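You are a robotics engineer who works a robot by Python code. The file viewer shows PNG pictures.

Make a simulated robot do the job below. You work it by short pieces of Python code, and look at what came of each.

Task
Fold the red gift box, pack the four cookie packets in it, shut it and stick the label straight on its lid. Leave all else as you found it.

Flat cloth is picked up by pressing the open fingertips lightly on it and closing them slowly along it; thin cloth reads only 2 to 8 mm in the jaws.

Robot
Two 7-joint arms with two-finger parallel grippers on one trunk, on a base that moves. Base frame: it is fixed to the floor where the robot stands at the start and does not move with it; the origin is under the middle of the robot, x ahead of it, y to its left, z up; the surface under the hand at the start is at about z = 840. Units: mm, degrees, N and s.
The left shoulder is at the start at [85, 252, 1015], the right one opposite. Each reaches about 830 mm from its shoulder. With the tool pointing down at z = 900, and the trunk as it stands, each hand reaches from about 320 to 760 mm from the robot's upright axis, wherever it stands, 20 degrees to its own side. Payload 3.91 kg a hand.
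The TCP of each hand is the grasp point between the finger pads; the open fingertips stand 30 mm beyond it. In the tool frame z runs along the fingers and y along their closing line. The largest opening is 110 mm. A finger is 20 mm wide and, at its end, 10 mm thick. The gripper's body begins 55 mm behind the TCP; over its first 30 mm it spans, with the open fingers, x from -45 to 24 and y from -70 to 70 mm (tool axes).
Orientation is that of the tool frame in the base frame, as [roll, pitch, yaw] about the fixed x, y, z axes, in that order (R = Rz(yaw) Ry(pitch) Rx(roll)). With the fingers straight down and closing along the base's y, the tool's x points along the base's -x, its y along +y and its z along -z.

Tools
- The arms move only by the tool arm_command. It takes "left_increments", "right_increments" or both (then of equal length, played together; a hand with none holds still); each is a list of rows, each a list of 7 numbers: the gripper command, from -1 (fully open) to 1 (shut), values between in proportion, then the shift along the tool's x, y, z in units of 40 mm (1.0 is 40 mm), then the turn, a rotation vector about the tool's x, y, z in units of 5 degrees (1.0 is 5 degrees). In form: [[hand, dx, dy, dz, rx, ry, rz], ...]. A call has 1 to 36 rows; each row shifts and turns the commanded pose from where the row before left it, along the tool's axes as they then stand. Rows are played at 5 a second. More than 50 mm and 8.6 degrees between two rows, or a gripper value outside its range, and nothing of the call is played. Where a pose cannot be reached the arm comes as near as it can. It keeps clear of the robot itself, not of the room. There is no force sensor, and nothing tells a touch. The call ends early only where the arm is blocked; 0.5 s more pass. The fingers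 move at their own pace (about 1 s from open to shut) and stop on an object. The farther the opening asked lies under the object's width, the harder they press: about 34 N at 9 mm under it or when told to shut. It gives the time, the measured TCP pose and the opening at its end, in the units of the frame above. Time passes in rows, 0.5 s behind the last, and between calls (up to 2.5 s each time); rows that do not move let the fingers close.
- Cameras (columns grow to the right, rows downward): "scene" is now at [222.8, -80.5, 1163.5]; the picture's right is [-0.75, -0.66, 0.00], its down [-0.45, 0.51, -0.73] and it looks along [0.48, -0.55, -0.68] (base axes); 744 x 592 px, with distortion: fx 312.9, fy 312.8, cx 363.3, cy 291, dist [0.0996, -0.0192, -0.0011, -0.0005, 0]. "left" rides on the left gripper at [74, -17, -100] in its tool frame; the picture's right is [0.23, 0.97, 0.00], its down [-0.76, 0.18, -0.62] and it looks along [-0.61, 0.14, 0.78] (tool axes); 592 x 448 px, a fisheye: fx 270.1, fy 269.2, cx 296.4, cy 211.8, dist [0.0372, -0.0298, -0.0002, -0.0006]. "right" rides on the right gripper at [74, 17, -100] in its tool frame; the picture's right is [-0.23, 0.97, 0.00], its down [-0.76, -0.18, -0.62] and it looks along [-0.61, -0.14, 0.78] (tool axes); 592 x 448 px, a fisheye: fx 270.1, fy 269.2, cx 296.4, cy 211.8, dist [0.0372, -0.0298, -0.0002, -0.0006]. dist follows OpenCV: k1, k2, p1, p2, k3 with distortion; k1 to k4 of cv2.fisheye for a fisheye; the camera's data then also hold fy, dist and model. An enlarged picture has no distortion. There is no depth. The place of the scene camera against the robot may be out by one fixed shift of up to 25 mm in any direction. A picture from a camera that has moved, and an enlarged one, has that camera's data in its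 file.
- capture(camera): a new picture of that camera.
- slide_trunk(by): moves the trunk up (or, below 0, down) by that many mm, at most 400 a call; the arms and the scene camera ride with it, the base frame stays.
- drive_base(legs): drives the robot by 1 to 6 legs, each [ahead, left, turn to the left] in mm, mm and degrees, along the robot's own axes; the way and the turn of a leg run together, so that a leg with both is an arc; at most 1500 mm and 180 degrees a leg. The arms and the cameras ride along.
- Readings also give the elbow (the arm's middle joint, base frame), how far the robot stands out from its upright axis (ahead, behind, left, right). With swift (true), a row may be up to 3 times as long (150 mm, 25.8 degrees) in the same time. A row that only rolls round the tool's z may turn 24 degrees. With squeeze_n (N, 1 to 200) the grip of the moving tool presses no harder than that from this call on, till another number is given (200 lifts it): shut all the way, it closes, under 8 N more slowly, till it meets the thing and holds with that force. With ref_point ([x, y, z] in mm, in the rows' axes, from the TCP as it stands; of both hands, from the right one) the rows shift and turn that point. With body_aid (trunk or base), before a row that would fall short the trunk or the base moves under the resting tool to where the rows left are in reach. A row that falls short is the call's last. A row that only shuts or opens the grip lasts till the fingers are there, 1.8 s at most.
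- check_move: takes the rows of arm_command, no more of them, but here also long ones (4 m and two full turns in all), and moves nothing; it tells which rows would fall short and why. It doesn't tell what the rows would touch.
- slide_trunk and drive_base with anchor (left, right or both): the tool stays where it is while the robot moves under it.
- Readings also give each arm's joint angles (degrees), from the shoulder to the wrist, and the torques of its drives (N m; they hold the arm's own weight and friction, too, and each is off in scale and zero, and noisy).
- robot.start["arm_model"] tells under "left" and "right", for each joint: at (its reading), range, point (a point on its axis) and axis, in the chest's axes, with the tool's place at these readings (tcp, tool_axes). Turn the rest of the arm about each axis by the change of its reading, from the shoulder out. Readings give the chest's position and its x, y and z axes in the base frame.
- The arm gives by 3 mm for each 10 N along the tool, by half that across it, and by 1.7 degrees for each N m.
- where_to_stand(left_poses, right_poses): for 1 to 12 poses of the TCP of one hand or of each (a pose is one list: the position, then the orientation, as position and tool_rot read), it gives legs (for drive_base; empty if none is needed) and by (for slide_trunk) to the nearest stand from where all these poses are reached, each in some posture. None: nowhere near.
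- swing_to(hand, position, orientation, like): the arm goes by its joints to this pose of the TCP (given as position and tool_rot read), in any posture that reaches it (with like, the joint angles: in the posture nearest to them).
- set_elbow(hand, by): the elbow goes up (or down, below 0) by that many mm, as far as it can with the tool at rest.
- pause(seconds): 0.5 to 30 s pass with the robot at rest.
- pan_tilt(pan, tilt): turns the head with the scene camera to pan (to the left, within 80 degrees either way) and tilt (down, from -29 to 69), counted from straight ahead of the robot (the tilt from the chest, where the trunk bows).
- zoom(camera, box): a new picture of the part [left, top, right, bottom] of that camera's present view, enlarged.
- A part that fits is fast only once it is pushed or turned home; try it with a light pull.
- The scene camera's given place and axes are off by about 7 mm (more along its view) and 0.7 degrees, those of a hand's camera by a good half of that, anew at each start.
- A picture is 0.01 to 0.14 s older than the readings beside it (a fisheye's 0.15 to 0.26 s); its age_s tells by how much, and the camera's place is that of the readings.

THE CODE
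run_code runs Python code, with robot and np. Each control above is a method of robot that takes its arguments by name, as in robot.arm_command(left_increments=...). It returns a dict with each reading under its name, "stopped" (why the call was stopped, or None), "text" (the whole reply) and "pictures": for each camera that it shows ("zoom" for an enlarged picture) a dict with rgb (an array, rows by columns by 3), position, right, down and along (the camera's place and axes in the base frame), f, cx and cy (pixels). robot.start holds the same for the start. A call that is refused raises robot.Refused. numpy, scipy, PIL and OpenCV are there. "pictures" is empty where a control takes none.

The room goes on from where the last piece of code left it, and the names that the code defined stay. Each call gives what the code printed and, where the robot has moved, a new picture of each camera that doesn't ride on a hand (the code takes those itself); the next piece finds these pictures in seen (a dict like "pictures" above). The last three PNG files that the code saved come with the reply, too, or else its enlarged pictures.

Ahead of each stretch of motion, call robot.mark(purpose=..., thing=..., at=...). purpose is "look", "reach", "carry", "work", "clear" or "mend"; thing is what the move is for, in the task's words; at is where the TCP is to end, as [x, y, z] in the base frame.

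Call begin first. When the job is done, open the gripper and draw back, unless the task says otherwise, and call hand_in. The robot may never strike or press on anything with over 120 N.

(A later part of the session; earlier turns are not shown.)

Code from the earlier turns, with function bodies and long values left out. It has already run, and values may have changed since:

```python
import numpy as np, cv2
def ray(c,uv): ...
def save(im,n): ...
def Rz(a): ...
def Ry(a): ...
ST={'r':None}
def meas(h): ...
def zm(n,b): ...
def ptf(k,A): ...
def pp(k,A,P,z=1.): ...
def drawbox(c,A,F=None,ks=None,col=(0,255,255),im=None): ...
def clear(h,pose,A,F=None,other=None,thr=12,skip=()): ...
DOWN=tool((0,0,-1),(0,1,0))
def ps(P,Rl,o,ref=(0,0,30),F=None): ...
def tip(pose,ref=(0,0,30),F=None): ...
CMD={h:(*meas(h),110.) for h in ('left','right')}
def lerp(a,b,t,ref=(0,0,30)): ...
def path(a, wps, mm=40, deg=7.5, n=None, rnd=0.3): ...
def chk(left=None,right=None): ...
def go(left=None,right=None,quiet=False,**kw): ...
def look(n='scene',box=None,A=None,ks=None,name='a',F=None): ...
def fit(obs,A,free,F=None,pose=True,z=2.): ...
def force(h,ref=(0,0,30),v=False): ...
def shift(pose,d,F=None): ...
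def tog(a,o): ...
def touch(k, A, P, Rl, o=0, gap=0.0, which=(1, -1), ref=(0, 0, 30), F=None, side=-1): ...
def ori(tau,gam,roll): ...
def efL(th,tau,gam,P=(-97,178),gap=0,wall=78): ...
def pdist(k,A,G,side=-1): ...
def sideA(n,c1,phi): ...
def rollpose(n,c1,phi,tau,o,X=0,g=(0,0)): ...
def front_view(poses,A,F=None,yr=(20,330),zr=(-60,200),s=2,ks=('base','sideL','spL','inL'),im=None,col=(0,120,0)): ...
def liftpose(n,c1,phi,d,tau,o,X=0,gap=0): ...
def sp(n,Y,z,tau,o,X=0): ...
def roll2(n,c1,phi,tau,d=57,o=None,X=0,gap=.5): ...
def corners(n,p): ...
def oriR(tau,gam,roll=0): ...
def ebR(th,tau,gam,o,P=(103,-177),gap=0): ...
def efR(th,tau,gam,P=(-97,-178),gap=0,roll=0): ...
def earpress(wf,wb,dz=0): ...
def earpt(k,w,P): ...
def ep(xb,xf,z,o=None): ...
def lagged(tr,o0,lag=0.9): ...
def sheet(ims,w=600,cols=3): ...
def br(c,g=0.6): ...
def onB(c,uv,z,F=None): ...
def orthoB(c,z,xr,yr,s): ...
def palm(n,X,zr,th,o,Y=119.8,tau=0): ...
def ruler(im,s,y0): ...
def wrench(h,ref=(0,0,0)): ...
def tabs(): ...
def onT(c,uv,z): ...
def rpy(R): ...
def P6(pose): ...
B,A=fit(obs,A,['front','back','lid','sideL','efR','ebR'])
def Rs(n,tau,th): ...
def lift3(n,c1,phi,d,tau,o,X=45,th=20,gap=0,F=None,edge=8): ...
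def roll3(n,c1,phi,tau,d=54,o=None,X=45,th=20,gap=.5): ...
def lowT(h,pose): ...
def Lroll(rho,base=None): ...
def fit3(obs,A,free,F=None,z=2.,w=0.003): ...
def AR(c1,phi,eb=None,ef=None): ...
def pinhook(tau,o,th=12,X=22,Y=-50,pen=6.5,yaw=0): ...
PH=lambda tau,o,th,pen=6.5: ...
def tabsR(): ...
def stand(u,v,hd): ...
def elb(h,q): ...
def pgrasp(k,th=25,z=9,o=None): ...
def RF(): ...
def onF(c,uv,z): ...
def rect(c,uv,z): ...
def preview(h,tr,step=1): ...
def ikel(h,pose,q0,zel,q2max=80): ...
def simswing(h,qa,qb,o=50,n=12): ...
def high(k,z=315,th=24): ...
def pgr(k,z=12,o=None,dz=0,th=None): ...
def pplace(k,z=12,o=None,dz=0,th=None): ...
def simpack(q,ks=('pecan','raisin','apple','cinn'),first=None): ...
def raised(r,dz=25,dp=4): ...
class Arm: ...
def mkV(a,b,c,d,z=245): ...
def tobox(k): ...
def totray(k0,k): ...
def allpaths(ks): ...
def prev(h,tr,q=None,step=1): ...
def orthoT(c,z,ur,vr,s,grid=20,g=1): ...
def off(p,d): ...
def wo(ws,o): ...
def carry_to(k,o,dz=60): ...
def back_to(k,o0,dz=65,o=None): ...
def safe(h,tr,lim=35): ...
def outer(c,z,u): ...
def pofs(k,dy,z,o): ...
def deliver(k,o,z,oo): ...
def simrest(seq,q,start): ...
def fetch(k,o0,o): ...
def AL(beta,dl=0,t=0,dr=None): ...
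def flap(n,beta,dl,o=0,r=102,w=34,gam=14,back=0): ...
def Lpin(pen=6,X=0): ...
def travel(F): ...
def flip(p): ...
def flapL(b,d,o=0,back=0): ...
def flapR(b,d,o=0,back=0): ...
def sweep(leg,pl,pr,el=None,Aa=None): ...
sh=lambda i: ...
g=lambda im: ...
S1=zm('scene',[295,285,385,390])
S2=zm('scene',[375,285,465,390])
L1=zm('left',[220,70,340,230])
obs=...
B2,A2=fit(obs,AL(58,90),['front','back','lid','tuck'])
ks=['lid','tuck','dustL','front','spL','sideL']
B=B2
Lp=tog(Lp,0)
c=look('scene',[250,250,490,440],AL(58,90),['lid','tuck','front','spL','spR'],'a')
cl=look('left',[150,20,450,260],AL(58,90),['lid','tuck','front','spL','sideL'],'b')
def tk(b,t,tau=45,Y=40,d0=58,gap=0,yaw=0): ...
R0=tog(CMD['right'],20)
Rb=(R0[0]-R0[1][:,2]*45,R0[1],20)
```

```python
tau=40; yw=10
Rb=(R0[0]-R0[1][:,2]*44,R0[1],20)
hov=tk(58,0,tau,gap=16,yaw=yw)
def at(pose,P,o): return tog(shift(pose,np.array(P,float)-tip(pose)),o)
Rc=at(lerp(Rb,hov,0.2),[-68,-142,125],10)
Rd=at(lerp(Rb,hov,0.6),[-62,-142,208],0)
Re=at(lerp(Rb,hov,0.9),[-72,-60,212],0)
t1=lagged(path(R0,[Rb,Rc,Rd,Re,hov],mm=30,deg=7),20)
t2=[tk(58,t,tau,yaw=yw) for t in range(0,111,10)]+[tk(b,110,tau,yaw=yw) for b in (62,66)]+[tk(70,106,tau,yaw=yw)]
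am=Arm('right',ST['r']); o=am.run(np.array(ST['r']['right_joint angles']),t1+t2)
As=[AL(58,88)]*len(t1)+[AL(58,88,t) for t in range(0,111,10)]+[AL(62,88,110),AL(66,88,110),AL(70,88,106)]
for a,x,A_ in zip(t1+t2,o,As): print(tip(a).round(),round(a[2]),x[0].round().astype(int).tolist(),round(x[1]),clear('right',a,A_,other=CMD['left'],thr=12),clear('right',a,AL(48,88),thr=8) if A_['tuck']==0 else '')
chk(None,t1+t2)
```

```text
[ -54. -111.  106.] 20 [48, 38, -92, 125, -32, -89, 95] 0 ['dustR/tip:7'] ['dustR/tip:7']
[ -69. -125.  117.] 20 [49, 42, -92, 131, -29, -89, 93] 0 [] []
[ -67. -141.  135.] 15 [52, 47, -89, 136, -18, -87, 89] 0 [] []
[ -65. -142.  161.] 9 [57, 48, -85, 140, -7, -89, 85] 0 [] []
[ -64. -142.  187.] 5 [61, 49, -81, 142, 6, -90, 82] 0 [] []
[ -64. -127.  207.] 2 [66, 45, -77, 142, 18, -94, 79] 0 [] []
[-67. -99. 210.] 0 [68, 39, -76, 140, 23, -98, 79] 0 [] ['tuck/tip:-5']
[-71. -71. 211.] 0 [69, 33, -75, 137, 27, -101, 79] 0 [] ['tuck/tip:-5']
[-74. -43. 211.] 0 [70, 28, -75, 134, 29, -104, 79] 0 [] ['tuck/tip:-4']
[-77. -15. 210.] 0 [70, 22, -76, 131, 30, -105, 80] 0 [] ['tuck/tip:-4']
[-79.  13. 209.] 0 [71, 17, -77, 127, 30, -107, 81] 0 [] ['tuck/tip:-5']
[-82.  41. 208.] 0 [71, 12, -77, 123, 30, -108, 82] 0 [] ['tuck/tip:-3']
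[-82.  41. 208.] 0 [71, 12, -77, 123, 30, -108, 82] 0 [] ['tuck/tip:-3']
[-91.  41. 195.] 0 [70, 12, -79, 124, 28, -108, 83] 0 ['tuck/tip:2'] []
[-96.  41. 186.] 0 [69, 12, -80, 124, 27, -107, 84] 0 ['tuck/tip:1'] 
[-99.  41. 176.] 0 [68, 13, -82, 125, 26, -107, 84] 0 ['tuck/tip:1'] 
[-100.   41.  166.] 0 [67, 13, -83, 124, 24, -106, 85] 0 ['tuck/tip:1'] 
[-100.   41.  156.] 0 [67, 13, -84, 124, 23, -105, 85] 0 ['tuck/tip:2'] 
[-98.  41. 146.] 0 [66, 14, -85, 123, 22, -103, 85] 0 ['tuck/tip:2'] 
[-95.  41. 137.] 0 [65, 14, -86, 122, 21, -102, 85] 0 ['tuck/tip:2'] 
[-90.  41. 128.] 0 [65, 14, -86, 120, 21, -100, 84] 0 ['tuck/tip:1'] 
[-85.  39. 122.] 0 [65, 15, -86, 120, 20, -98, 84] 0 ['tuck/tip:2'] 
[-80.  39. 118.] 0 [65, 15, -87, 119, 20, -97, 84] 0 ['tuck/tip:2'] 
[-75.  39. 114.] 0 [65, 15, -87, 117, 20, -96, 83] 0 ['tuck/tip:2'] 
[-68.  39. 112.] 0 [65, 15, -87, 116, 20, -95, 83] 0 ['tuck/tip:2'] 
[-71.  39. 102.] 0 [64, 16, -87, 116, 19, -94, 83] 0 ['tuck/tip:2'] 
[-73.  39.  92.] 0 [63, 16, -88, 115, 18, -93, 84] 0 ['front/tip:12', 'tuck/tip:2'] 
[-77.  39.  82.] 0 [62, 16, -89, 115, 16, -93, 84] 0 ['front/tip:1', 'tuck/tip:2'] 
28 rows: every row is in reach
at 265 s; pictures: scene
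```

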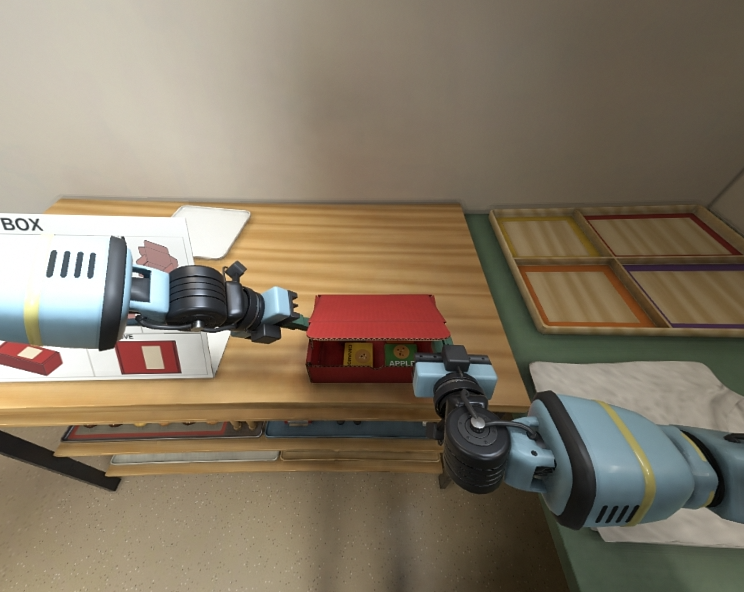

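```python
robot.mark(purpose='clear',thing='right dust flap',at=Rb[0].tolist())
Lp=shift(Lp,(0,0,-2.5))
go([Lp]*3,[R0]*3)
print(force('left'))
c=look('scene',[250,250,490,440],AL(58,90),['lid','tuck','front','spL','spR'],'a')
cr=look('right',None,AL(58,88),['lid','tuck','front','dustR'],'b')
```

```text
left tip [  2.58 126.09  75.61] err [-1.15 -0.37  8.6 ] rot err 0.7 open 0.1 q [96.0, 42.0, -122.0, 105.0, -115.0, 20.0, 85.0] elbow [-223.  477.  402.]
right tip [ -29.24 -112.    101.82] err [-2.15 -0.81  3.59] rot err 0.2 open 20.3 q [50.0, 38.0, -91.0, 121.0, -30.0, -85.0, 96.0] elbow [-289. -411.  215.]
[  2.45  -1.51 -11.14]
at 266 s; pictures: scene, a.png, b.png
```

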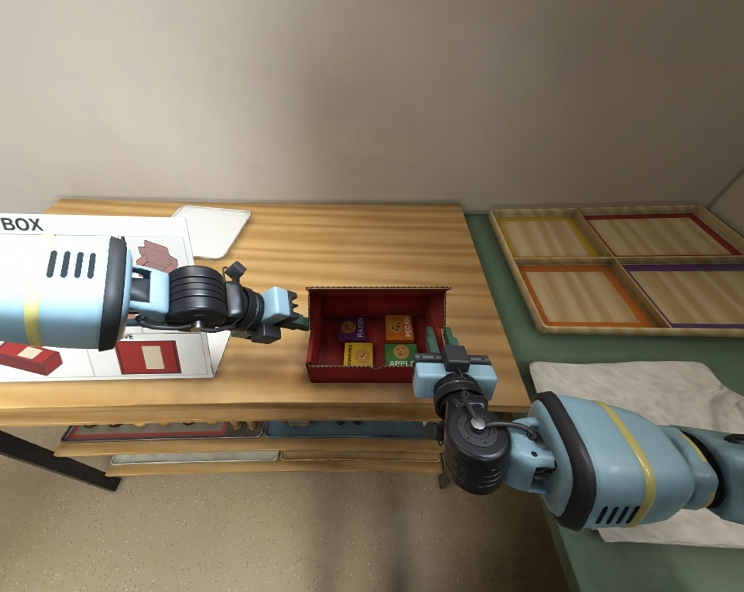

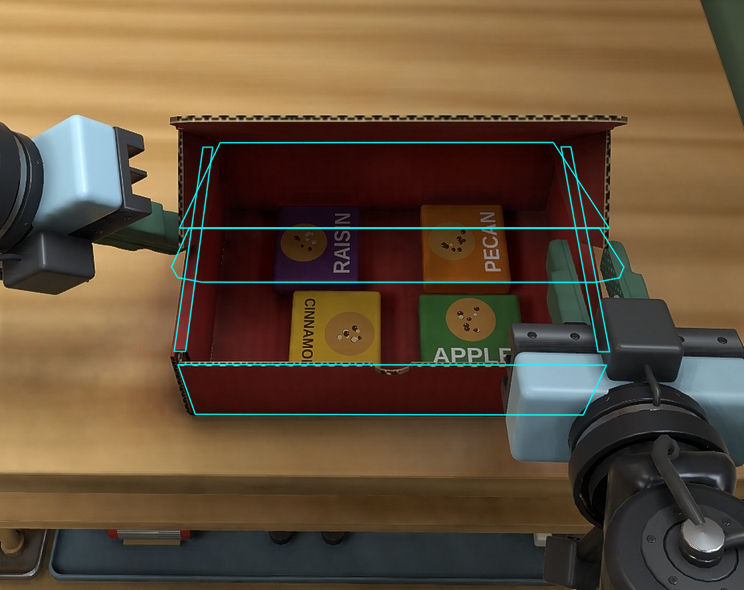

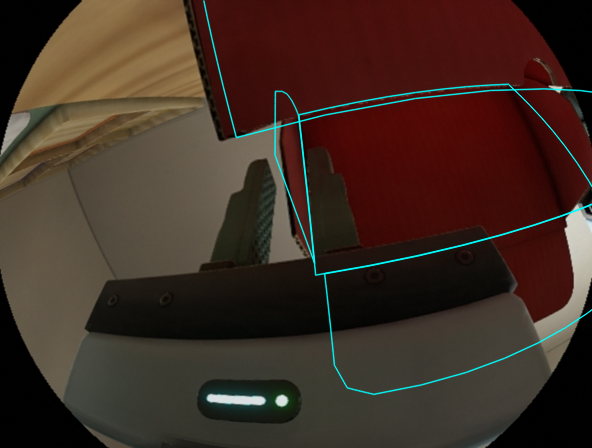

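```python
S1=zm('scene',[295,275,385,390]); S2=zm('scene',[375,275,465,390]); L1=zm('left',[220,40,380,200])
save(br(S1,0.5),'a'); save(br(S2,0.5),'b'); save(br(L1,0.6),'c')
```

```text
at 266 s; pictures: a.png, b.png, c.png
```

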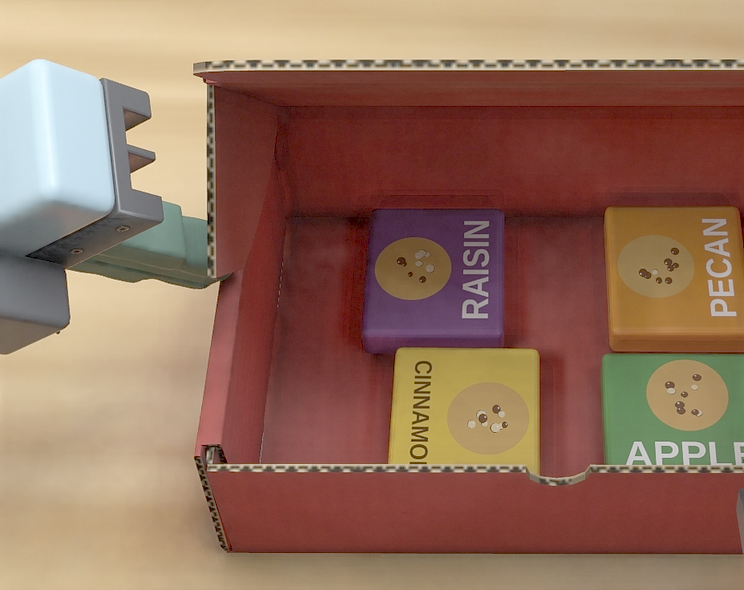

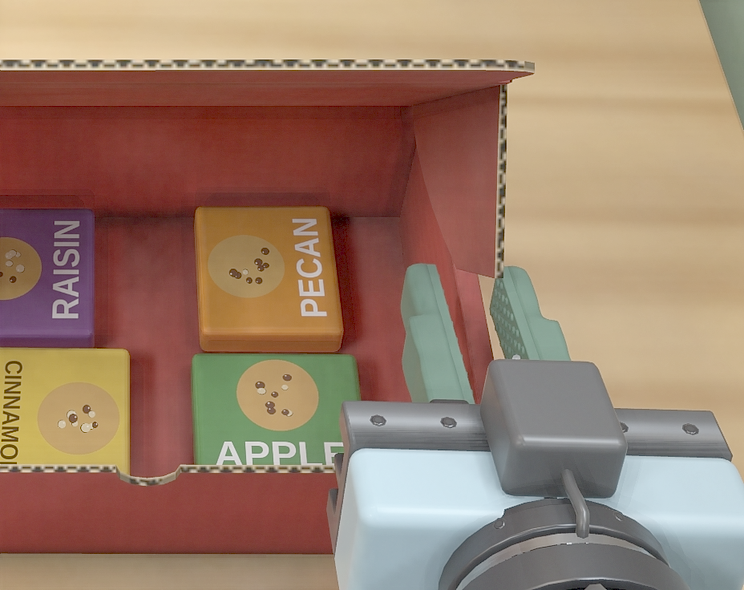

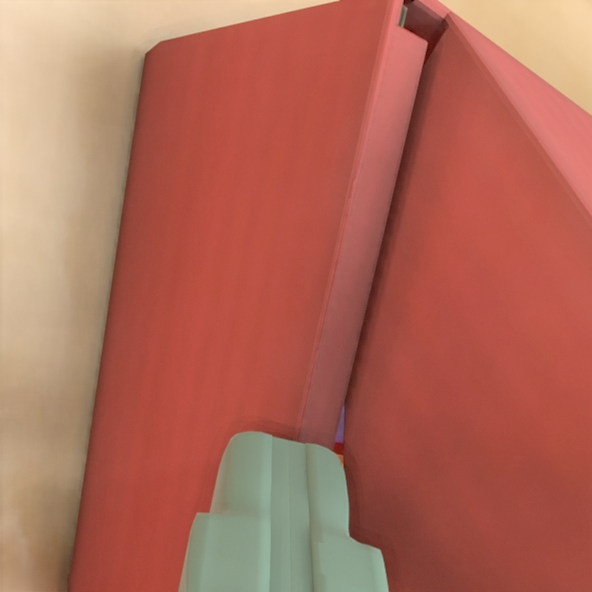

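```python
obs=[(S1,'front',(-79,120),(229,552),0),(S1,'front',(-152,120),(207,465),2),(S1,'front',(-152,120),(207,472),0),
(S1,'tuck',((373,90),(373,-90)),(500,60),0),(S2,'tuck',((373,90),(373,-90)),(300,60),0),(S1,'back',((152,120),(152,-120)),(500,106),2),(S2,'back',((152,120),(152,-120)),(200,106),2),
(S1,'dustL',(277,175.5),(211,282),1),(S2,'dustR',(277,-175.5),(499,277),1),(S1,'dustL',(299,112),(211,85),1),(S2,'dustR',(299,-112),(503,85),1),
(S2,'front',((-79,120),(-79,-120)),(250,553),0),(S2,'front',((-152,120),(-152,-120)),(250,465),2)]
B2,A2=fit(obs,AL(38,88),['front','back','lid','tuck','dustL','dustR'])
print(B.l(B2.o),B2.a-B.a, 'beta',A2['lid']+A2['back']-90)
save(drawbox(c,A2,B2,['lid','tuck','front','dustL','dustR']),'a'); save(drawbox(cr,A2,B2,['lid','tuck','front','dustL','dustR'],im=br(cr)),'b')
print(clear('left',(*meas('left'),0),A2,B2,thr=15),clear('right',(*meas('right'),20),A2,B2,thr=25))
```

```text
fit: T pos [-11.31   4.01   0.  ] yaw 0.5 {'front': 85.8, 'efL': 90.0, 'efR': 90.0, 'ebR': 90.0, 'back': 88.7, 'lid': 40.1, 'tuck': -1.5, 'ebL': 90.0, 'sideL': 90.0, 'spL': 90.0, 'inL': 90.0, 'sideR': 90.0, 'spR': 90.0, 'inR': 90.0, 'dustL': 87.5, 'dustR': 86.8} rms 0.40 max 1.7
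[0.21 0.11 0.  ] 0.09704495732023055 beta 38.79579616011256
['efL/tip:12', 'dustL/tip:3', 'dustL/fing:11', 'dustL/body:13', 'sideL/tip:-0', 'spL/tip:-1', 'inL/tip:3', 'CARD:40'] ['efR/tip:20', 'dustR/tip:7', 'dustR/fing:13', 'sideR/tip:17', 'sideR/fing:24', 'spR/tip:17', 'spR/fing:24', 'inR/tip:18', 'inR/fing:25']
at 266 s; pictures: a.png, b.png
```

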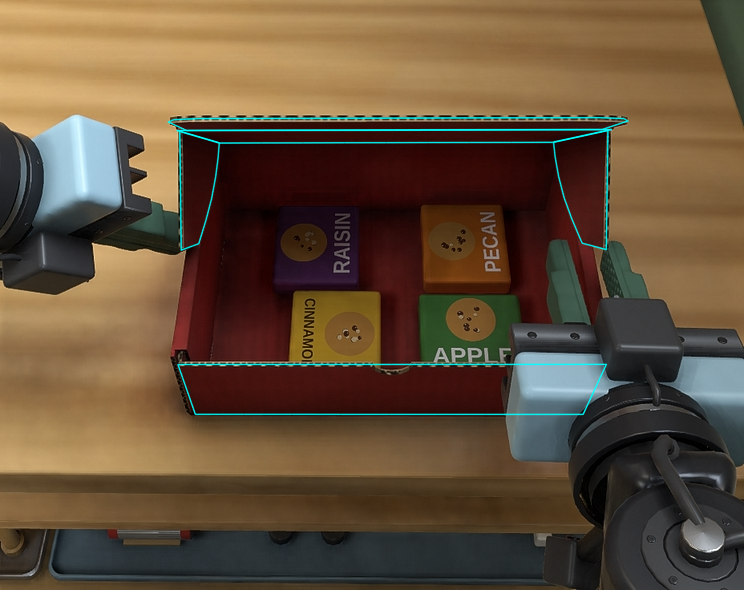

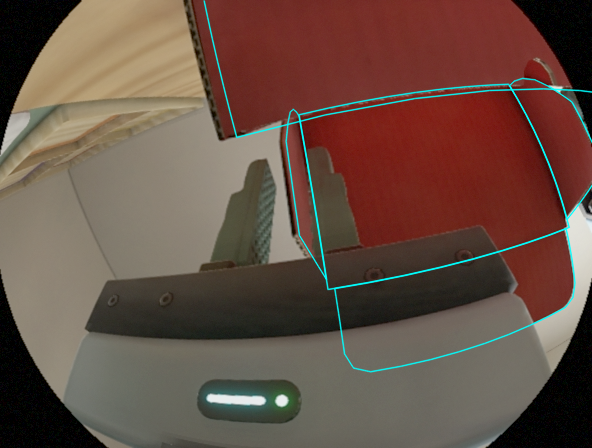

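```python
B=B2; A.update(front=A2['front'],back=A2['back'])
XE=3.0
def te(b,t,tau,Y=0,yaw=0,xe=None):
    xe=XE if xe is None else xe
    Rl=Rz(yaw)@Ry(-tau)@DOWN; Rp,tt=ptf('tuck',AL(b,88,t))
    if b+t<=90+tau: return ps(Rp@np.array([373,Y,-0.35])+tt,Rl,0,ref=(xe,0,30))
    return ps(Rp@np.array([373-(xe+9),Y,-0.35])+tt,Rl,0,ref=(-9,0,30))
TP=[(38.8,0,15),(41,10,19),(43,20,24),(44.5,30,29),(46,40,34),(47.5,50,38),(49,60,40),(50.5,70,40),(52,80,40),(54,90,39),(57,99,37),(60,106,35)]
t2=[te(*p) for p in TP]; t3=[te(63,106,33),te(66,105,31),te(68.5,103,30)]
th=np.radians(38.8+42); hov=shift(t2[0],np.array([np.cos(th),0,np.sin(th)])*14)
R0=CMD['right']
Rb=at(lerp(R0,hov,0.08),[-72,-108,116],14)
Rc=at(lerp(R0,hov,0.75),[-88,-35,235],0)
Rd=at(lerp(R0,hov,0.95),[-72,-8,270],0)
t1=lagged(path(R0,[Rb,Rc,Rd,hov],mm=30,deg=7),20)
am=Arm('right',ST['r']); o=am.run(np.array(ST['r']['right_joint angles']),t1+t2+t3)
As=[AL(38.8,87)]*len(t1)+[AL(b,88,t) for b,t,_ in TP]+[AL(63,88,106),AL(66,88,105),AL(68.5,88,103)]
for a,x,A_ in zip(t1+t2+t3,o,As): print(tip(a).round(),round(a[2]),x[0].round().astype(int).tolist(),round(x[1]),clear('right',a,A_,other=CMD['left'],thr=14),pp('tuck',A_,[(373,0)],0).round(1)[0])
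chk(None,t1+t2+t3)
```

```text
[ -53. -109.  109.] 20 [49, 38, -91, 126, -28, -89, 93] 0 ['dustR/tip:12'] [-57.1   0.  246.8]
[ -71. -102.  126.] 16 [50, 37, -89, 132, -21, -94, 89] 0 [] [-57.1   0.  246.8]
[-76. -90. 146.] 13 [53, 34, -84, 135, -9, -100, 85] 0 [] [-57.1   0.  246.8]
[-79. -77. 166.] 10 [55, 31, -78, 136, 3, -105, 82] 0 [] [-57.1   0.  246.8]
[-81. -65. 186.] 8 [58, 26, -72, 135, 15, -111, 80] 0 [] [-57.1   0.  246.8]
[-84. -53. 206.] 6 [75, 26, -79, 133, 36, -109, 92] 0 [] [-57.1   0.  246.8]
[-86. -40. 226.] 3 [77, 23, -73, 129, 47, -111, 91] 0 [] [-57.1   0.  246.8]
[-83. -26. 246.] 1 [79, 19, -69, 122, 56, -113, 89] 0 [] [-57.1   0.  246.8]
[-73. -11. 265.] 0 [81, 15, -65, 114, 63, -114, 86] 0 [] [-57.1   0.  246.8]
[-52.   0. 262.] 0 [82, 13, -65, 105, 65, -113, 81] 0 ['tuck/tip:13'] [-57.1   0.  246.8]
[-52.   0. 262.] 0 [82, 13, -65, 105, 65, -113, 81] 0 ['tuck/tip:13'] [-57.1   0.  246.8]
[-54.   0. 248.] 0 [81, 13, -66, 106, 64, -112, 81] 0 ['tuck/tip:1'] [-57.1   0.  246.8]
[-69.  -0. 234.] 0 [79, 14, -68, 112, 60, -111, 85] 0 ['tuck/tip:1'] [-71.8   0.  233.2]
[-81.   0. 220.] 0 [78, 15, -72, 118, 54, -111, 89] 0 ['tuck/tip:1'] [-83.6   0.  218.1]
[-89.   0. 205.] 0 [76, 16, -76, 122, 47, -110, 92] 0 ['tuck/tip:1'] [-91.5   0.  202.9]
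[-94.  -0. 189.] 0 [75, 16, -81, 125, 39, -110, 95] 0 ['tuck/tip:1'] [-96.8   0.  186.9]
[-97.  -0. 173.] 0 [74, 16, -86, 126, 33, -109, 97] 0 ['tuck/tip:1'] [-99.4   0.  170.7]
[-97.  -0. 157.] 0 [73, 17, -89, 126, 28, -108, 98] 0 ['tuck/tip:1'] [-99.2   0.  154.6]
[-94.  -0. 142.] 0 [72, 17, -90, 125, 26, -106, 98] 0 ['tuck/tip:1'] [-96.4   0.  139.4]
[-89.   0. 128.] 0 [71, 17, -92, 123, 25, -103, 98] 0 ['tuck/tip:1'] [-91.2   0.  125.3]
[-84.  -0. 116.] 0 [70, 18, -92, 121, 25, -101, 97] 0 ['tuck/tip:1'] [-84.3   0.  111.6]
[-80.   0. 103.] 0 [70, 18, -92, 119, 26, -99, 96] 0 ['tuck/tip:1'] [-76.9   0.   97.8]
[-75.   0.  94.] 0 [69, 18, -91, 117, 28, -97, 95] 0 ['tuck/tip:1'] [-70.2   0.   86.9]
[-76.   0.  86.] 0 [69, 18, -91, 116, 29, -96, 94] 0 ['front/tip:7', 'tuck/tip:1'] [-70.7   0.   79. ]
[-78.  -0.  79.] 0 [68, 18, -90, 114, 31, -95, 93] 0 ['front/tip:1', 'tuck/tip:1'] [-71.9   0.   71.3]
[-80.   0.  72.] 0 [68, 18, -90, 114, 31, -95, 93] 0 ['front/tip:-3', 'tuck/tip:1'] [-74.   0.  65.]
26 rows: every row is in reach
at 266 s; pictures: scene
```

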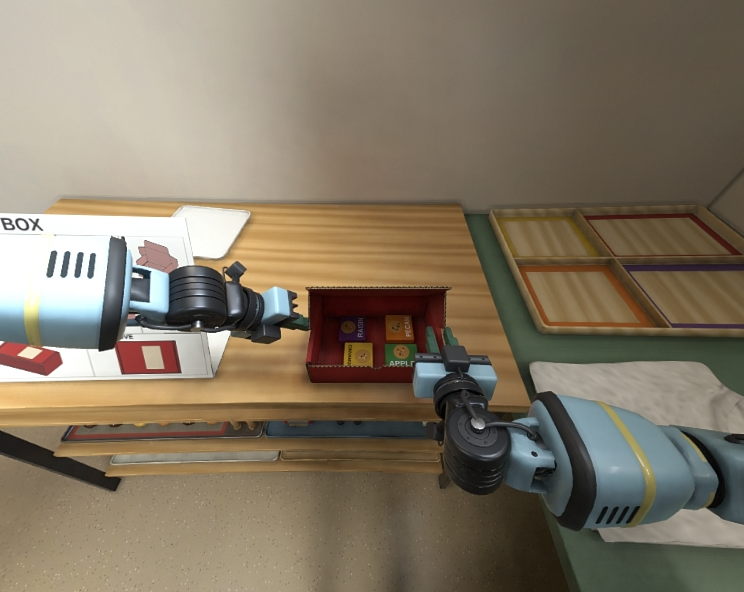

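```python
robot.mark(purpose='reach',thing='tuck flap of the lid',at=t2[0][0].tolist())
go([CMD['left']],t1)
c=look('scene',[250,230,490,420],AL(38.8,87,-1),['lid','tuck','front'],'a')
cr=look('right',[180,40,400,260],AL(38.8,87,-1),['lid','tuck','front'],'b')
cl=look('left',None,AL(38.8,87,-1),['lid','tuck','front'],'c')
```

```text
left tip [  2.87 125.95  75.62] err [-0.93 -0.42  8.6 ] rot err 0.7 open 0.1 q [96.0, 41.0, -122.0, 105.0, -115.0, 20.0, 85.0] elbow [-223.  477.  402.]
right tip [-54.08  -0.81 263.91] err [-2.71 -0.76  2.16] rot err 0.6 open 0.0 q [89.0, 15.0, -72.0, 106.0, 71.0, -106.0, 84.0] elbow [-159. -289.  387.]
at 269 s; pictures: scene, a.png, b.png, c.png
```

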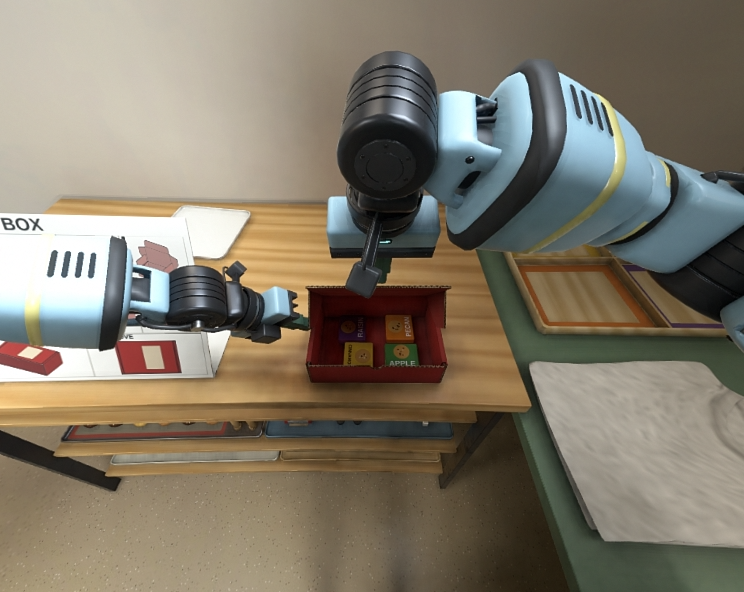

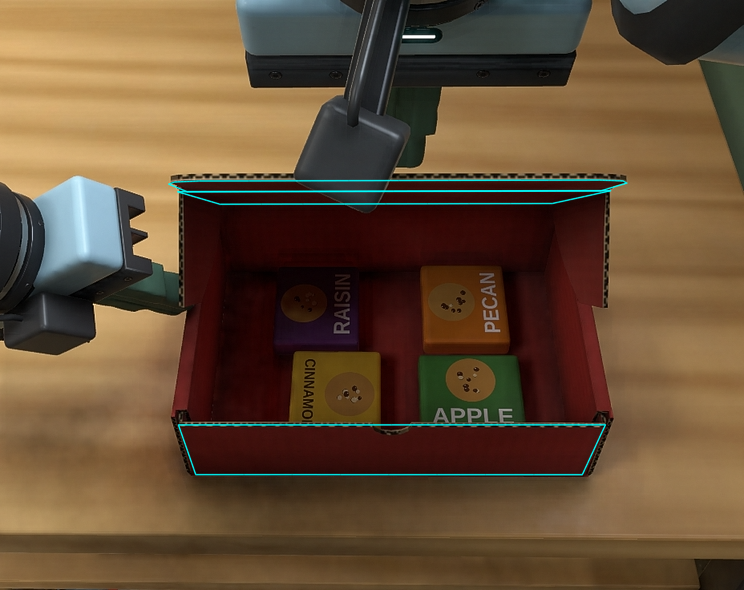

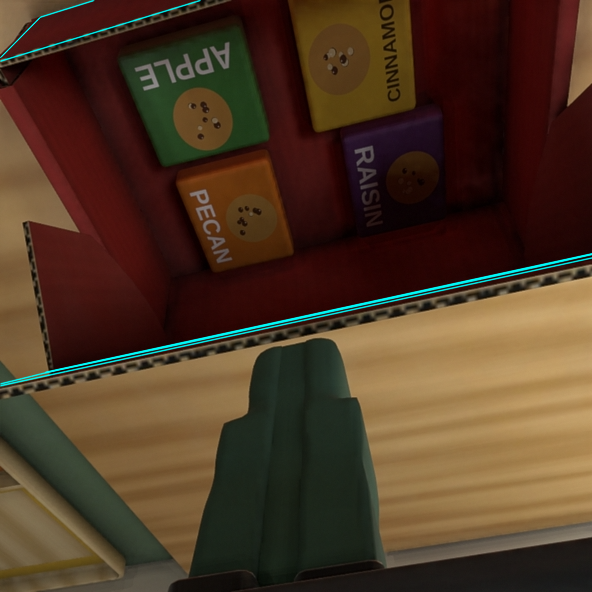

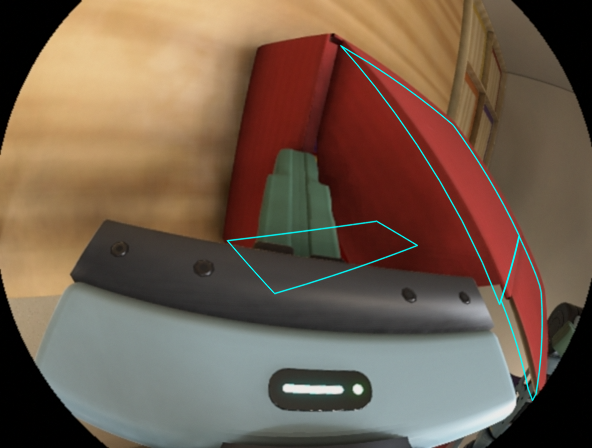

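```python
OF=np.array([1.5,0.8,-2.0])
robot.mark(purpose='work',thing='tuck flap of the lid',at=t2[-1][0].tolist())
tr=[shift(lerp(hov,t2[0],0.6),OF+[1,0,0.5]),shift(t2[0],OF+[1,0,0.5]),shift(te(39.8,5,17),OF)]+[shift(p,OF) for p in t2[1:4]]
go([CMD['left']],tr)
Ac=AL(44.5,87,30)
c=look('scene',[250,230,490,420],Ac,['lid','tuck','front'],'a')
cr=look('right',[180,40,400,260],Ac,['lid','tuck','front'],'b')
cl=look('left',None,Ac,['lid','tuck','front'],'c')
```

```text
left tip [  3.61 126.66  75.52] err [-0.19  0.29  8.5 ] rot err 0.7 open 0.1 q [96.0, 42.0, -122.0, 105.0, -116.0, 20.0, 86.0] elbow [-221.  474.  402.]
right tip [-88.45  -1.83 207.81] err [-1.27 -2.75  5.06] rot err 0.3 open 0.0 q [90.0, 18.0, -88.0, 122.0, 56.0, -99.0, 101.0] elbow [-158. -305.  388.]
at 271 s; pictures: scene, a.png, b.png, c.png
```

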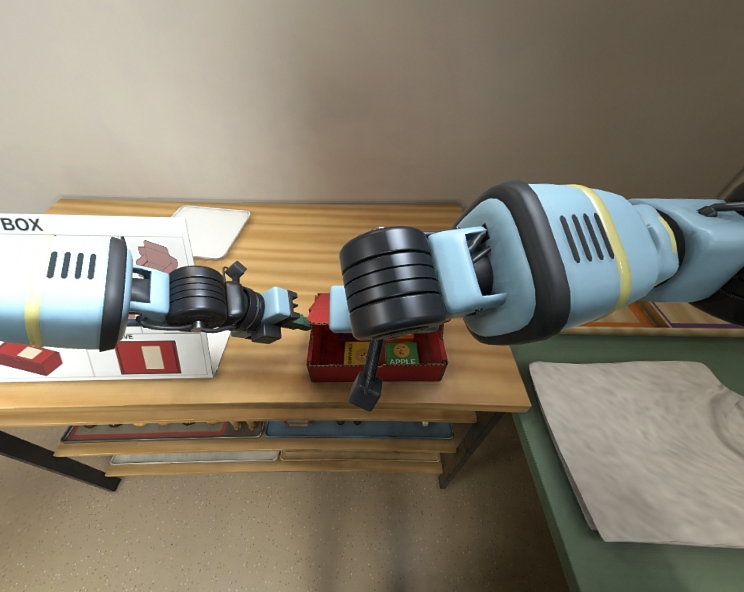

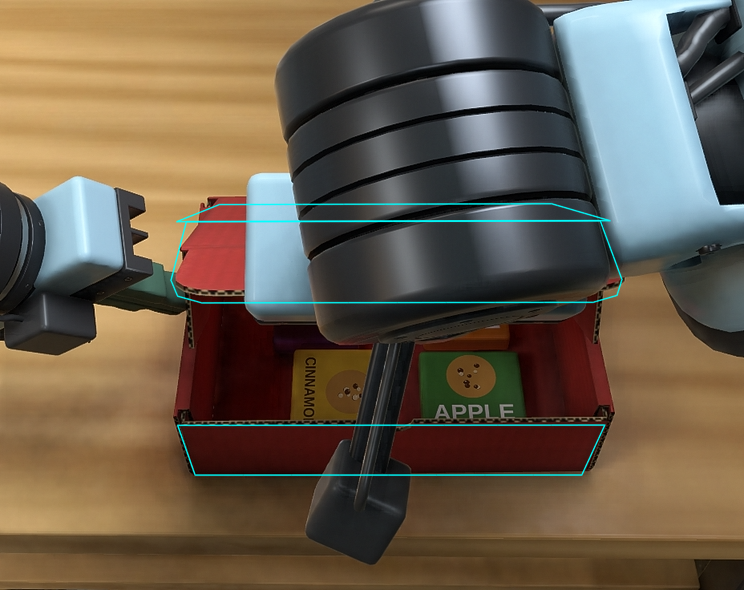

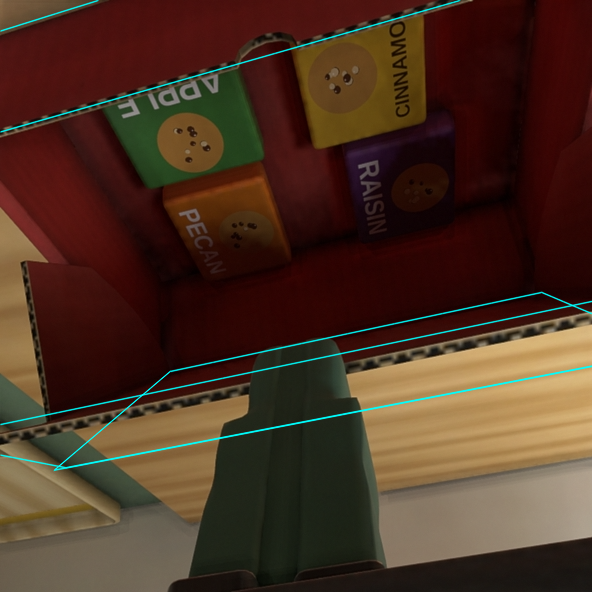

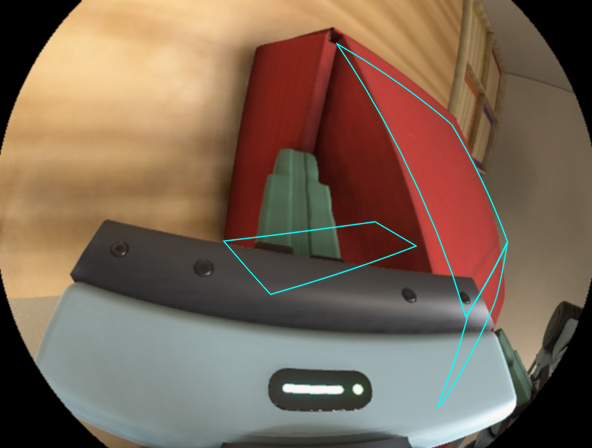

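```python
S1=zm('scene',[295,280,375,390]); S2=zm('scene',[385,280,465,390]); L1=zm('left',[400,180,560,400])
save(br(S1,0.6),'a'); save(br(S2,0.6),'b'); save(br(L1,0.6),'c')
```

```text
at 271 s; pictures: a.png, b.png, c.png
```

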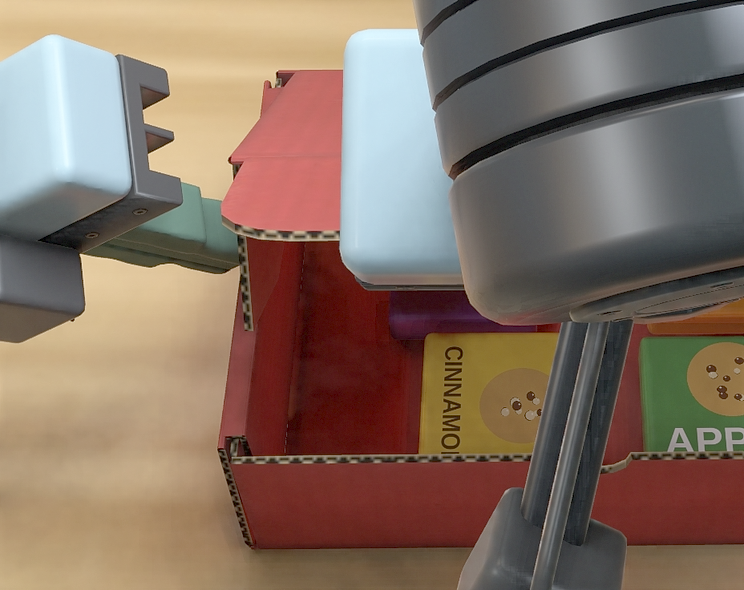

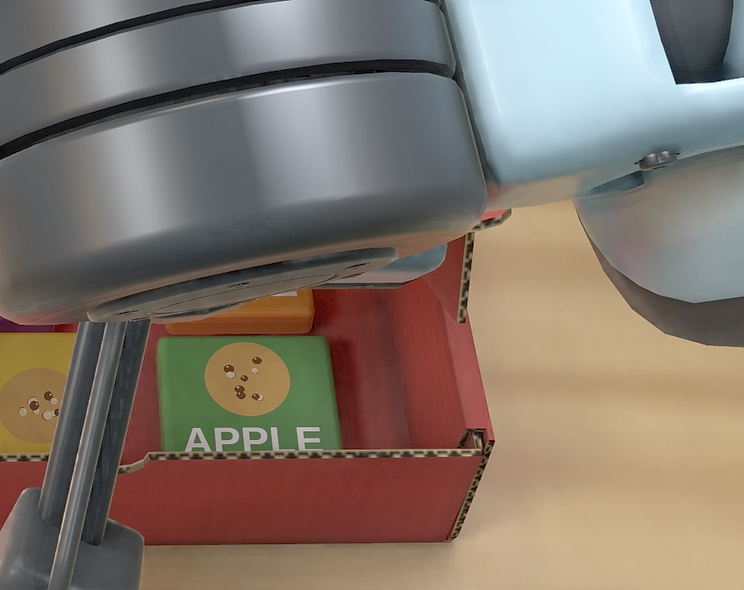

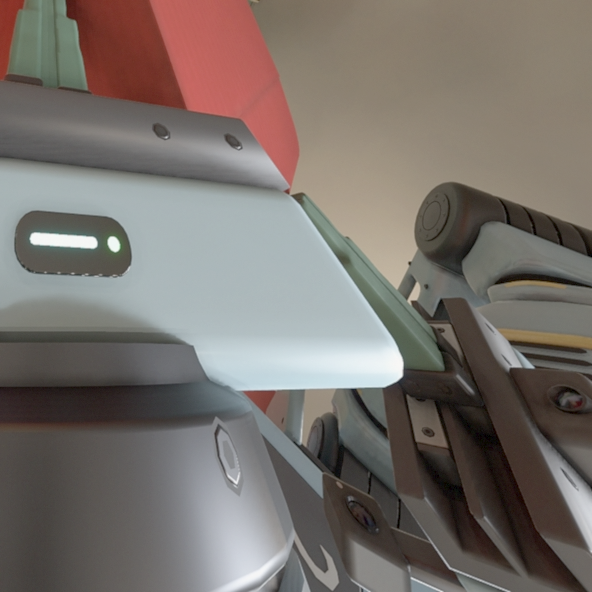

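```python
obs=[(S1,'front',(-79,120),(252,548),0),(S1,'front',(-152,120),(231,457),2),(S1,'front',(-152,120),(231,463),0),(S2,'front',(-79,-120),(452,542),0),(S2,'front',(-152,-120),(482,449),2),(S2,'front',(-152,-120),(482,455),0),
(S1,'tuck',((373,90),(373,-90)),(320,231),0),(S1,'back',(152,120),(277,71),0),(S1,'lid',(306.5,112),(229,161),0),
(S1,'dustL',(277,175.5),(248,330),1),(S2,'dustR',(277,-175.5),(462,322),1),(cr,'tuck',((373,90),(373,-90)),(400,367),0),(cr,'tuck',((373,90),(373,-90)),(150,416),0)]
B2,A2=fit(obs,AL(47,88,20),['front','back','lid','tuck','dustL','dustR'])
print(B.l(B2.o),B2.a-B.a, 'beta',A2['lid']+A2['back']-90)
p,R=meas('right')
for z in (-0.35,2.35): print((B2.w(pp('tuck',A2,[(373,0)],z))[0]-p)@R)
# edge on the plane of the finger ends
for uv in [(400,367),(400,355),(150,416),(150,404)]:
    d=ray(cr,uv)[0]@R; o=(cr['position']-p)@R; print(uv,(o+d*(30-o[2])/d[2]).round(1))
for uv in [(300,341)]:
    d=ray(cr,uv)[0]@R; o=(cr['position']-p)@R; print('tip',uv,(o+d*(30-o[2])/d[2]).round(1))
print(force('right'),force('left'))
save(drawbox(cr,A2,B2,['lid','tuck','front','dustL','dustR'],im=br(cr)),'a'); save(drawbox(c,A2,B2,['lid','tuck','front','dustL','dustR']),'b')
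```

```text
fit: T pos [-9.42  2.84  0.  ] yaw 1.1 {'front': 86.1, 'efL': 90.0, 'efR': 90.0, 'ebR': 90.0, 'back': 84.5, 'lid': 57.4, 'tuck': 3.9, 'ebL': 90.0, 'sideL': 90.0, 'spL': 90.0, 'inL': 90.0, 'sideR': 90.0, 'spR': 90.0, 'inR': 90.0, 'dustL': 88.0, 'dustR': 87.7} rms 0.72 max 3.2
[ 1.88 -1.18  0.  ] 0.6600830239648339 beta 51.95570339251077
[-0.02 -0.39 30.62]
[ 2.39 -0.41 31.84]
(400, 367) [ 0.8 22.9 30. ]
(400, 355) [ 3.9 23.4 30. ]
(150, 416) [  1.1 -41.1  30. ]
(150, 404) [  4.5 -39.7  30. ]
tip (300, 341) [12.7  1.2 30. ]
[ 3.99  0.65 -5.3 ] [  0.41  -1.85 -10.25]
at 271 s; pictures: a.png, b.png
```

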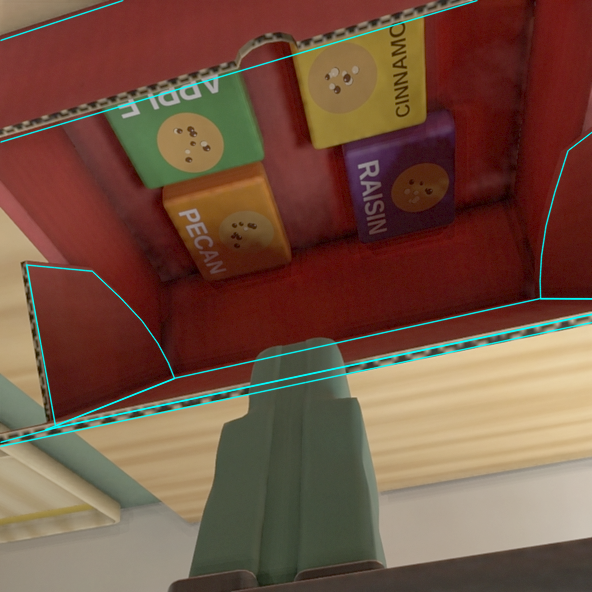

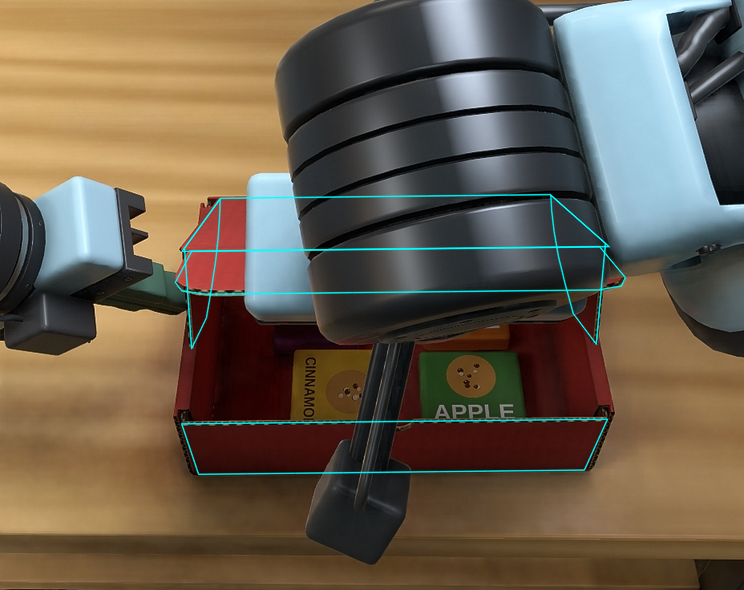

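```python
B=B2; A.update(front=A2['front'],back=A2['back']); XE=-1.0
OF=np.array([1.0,0,-2.5])
print(tip(CMD['right']),[tip(shift(te(*p),OF)).round(1) for p in [(52,4,29),(50,20,31),(48.5,30,34),(48,38,36)]])
Lp=shift(Lp,(0,0,-5))
tr=[CMD['right'],CMD['right']]+[shift(te(*p),OF) for p in [(49.5,22,32),(48.5,31,35),(48,38,37)]]
go([shift(Lp,(0,0,2.5)),Lp],tr)
print(force('right'),force('left'))
Ac=AL(48,87,38)
c=look('scene',[250,230,490,420],Ac,['lid','tuck','front'],'a')
cr=look('right',[180,40,400,260],Ac,['lid','tuck','front'],'b')
cl=look('left',None,Ac,['lid','tuck','front'],'c')
```

```text
[-89.12   3.01 202.71] [array([-90. ,  -0. , 204.1]), array([-94.3,  -0. , 194. ]), array([-94.5,  -0. , 187.6]), array([-94.9,   0. , 179.9])]
left tip [  5.55 126.88  75.19] err [ 1.95 -0.41 12.9 ] rot err 1.5 open 0.1 q [95.0, 42.0, -121.0, 104.0, -116.0, 20.0, 86.0] elbow [-224.  476.  401.]
right tip [-98.96  -4.02 185.94] err [-4.08 -4.1   6.01] rot err 0.2 open 0.0 q [88.0, 18.0, -95.0, 127.0, 44.0, -100.0, 106.0] elbow [-162. -301.  368.]
[ 7.05  5.26 -6.24] [ -0.63  -2.64 -18.95]
at 272 s; pictures: scene, a.png, b.png, c.png
```

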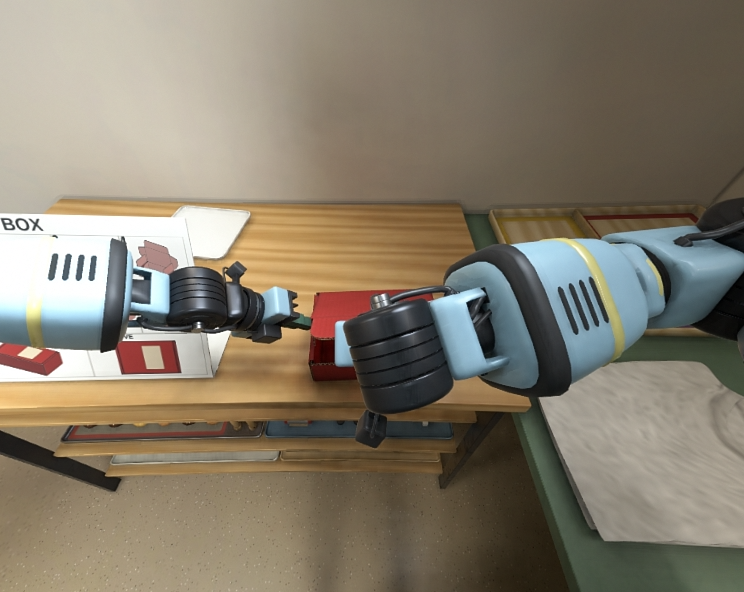

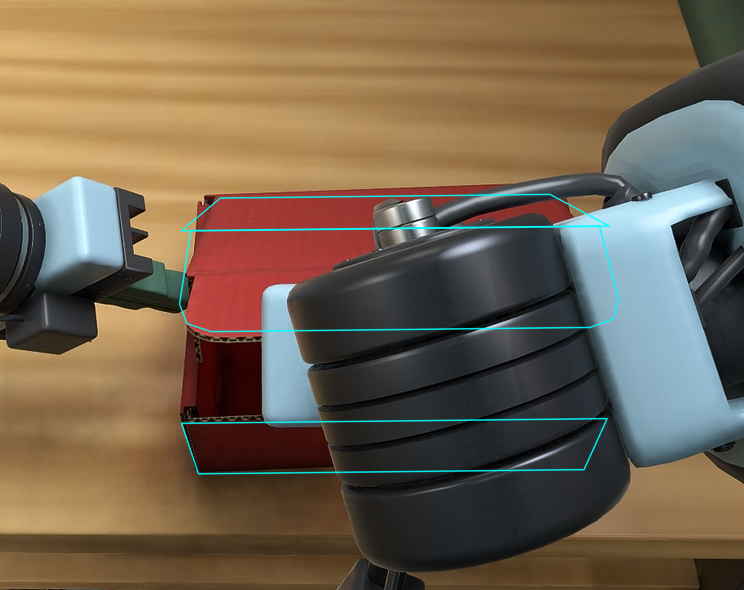

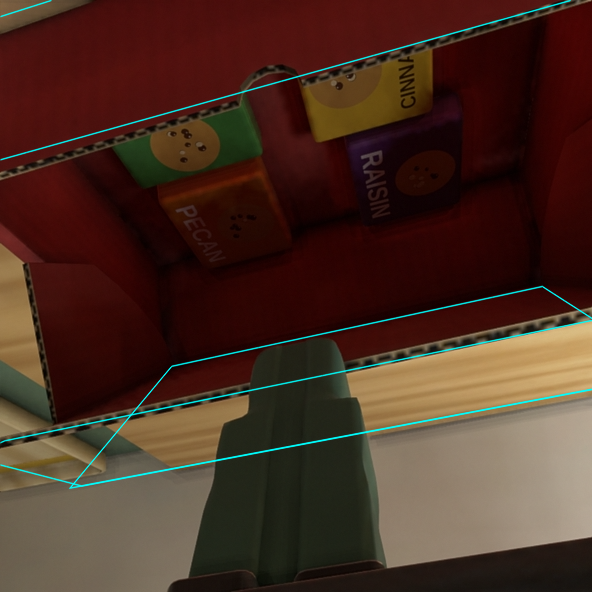

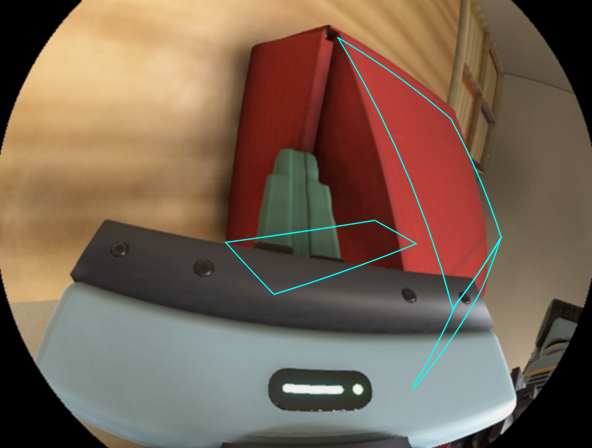

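```python
S1=zm('scene',[290,280,370,390]); S2=zm('scene',[380,270,460,350]); L1=zm('left',[380,90,540,300])
save(br(S1,0.6),'a'); save(br(S2,0.6),'b'); save(br(L1,0.6),'c')
```

```text
at 272 s; pictures: a.png, b.png, c.png
```

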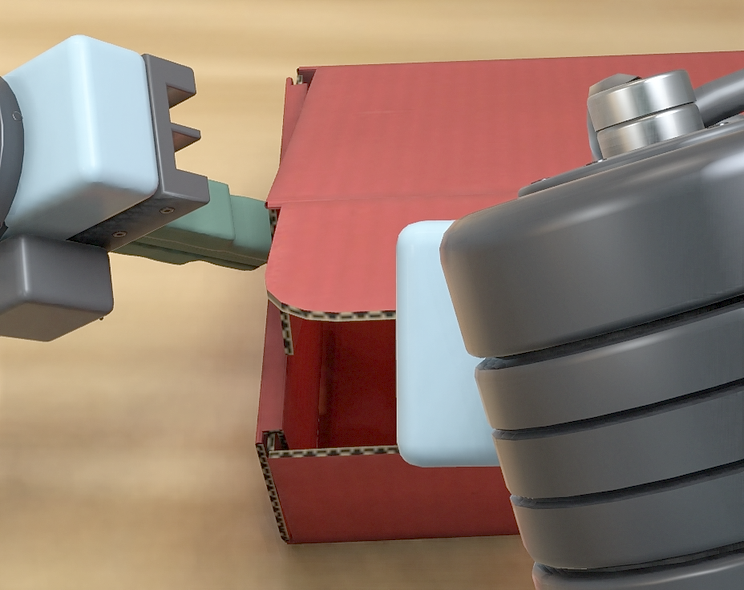

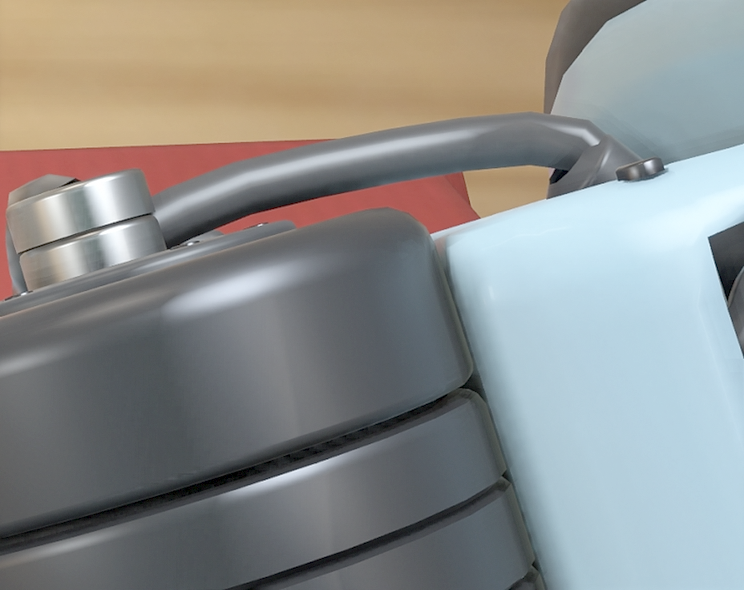

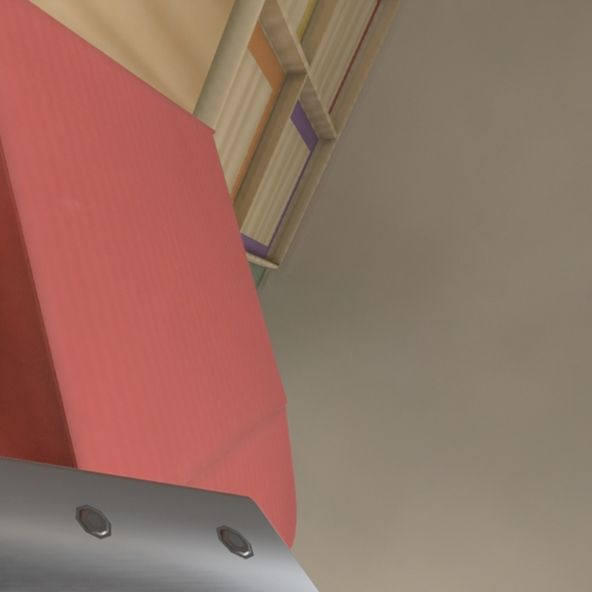

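```python
obs=[(S1,'front',(-79,120),(289,543),0),(S1,'front',(-152,120),(270,451),2),(S1,'front',(-152,120),(270,457),0),(S1,'front',((-79,120),(-79,-120)),(510,534),0),
(S1,'tuck',((373,90),(373,-90)),(380,310),0),(S1,'back',(152,120),(298,68),0),(S1,'lid',(306.5,112),(267,208),0),(S1,'back',((152,120),(152,-120)),(740,51),0),(S2,'back',((152,120),(152,-120)),(300,139),0),
(S1,'dustL',(277,175.5),(289,354),1),(cr,'tuck',((373,90),(373,-90)),(400,362),0),(cr,'tuck',((373,90),(373,-90)),(150,414),0),(cr,'dustR',(277,-175.5),(26,263),1)]
B2,A2=fit(obs,AL(57,88,6),['front','back','lid','tuck','dustL','dustR'])
print(B.l(B2.o),B2.a-B.a, 'beta',A2['lid']+A2['back']-90)
p,R=meas('right')
for z in (-0.35,2.35): print((B2.w(pp('tuck',A2,[(373,0)],z))[0]-p)@R)
save(drawbox(cr,A2,B2,['lid','tuck','front','dustL','dustR'],im=br(cr)),'a'); save(drawbox(S1,A2,B2,['lid','tuck','front','dustL','dustR']),'b');  save(drawbox(L1,A2,B2,['lid','tuck']),'c')
```

```text
fit: T pos [-3.57  2.76  0.  ] yaw 2.9 {'front': 85.8, 'efL': 90.0, 'efR': 90.0, 'ebR': 90.0, 'back': 84.3, 'lid': 64.3, 'tuck': 4.9, 'ebL': 90.0, 'sideL': 90.0, 'spL': 90.0, 'inL': 90.0, 'sideR': 90.0, 'spR': 90.0, 'inR': 90.0, 'dustL': 88.8, 'dustR': 85.8} rms 0.50 max 1.8
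[ 5.85 -0.2   0.  ] 1.7448106502903968 beta 58.66137576698094
[ 0.53  0.64 31.01]
[ 2.94  0.6  32.22]
at 272 s; pictures: a.png, b.png, c.png
```

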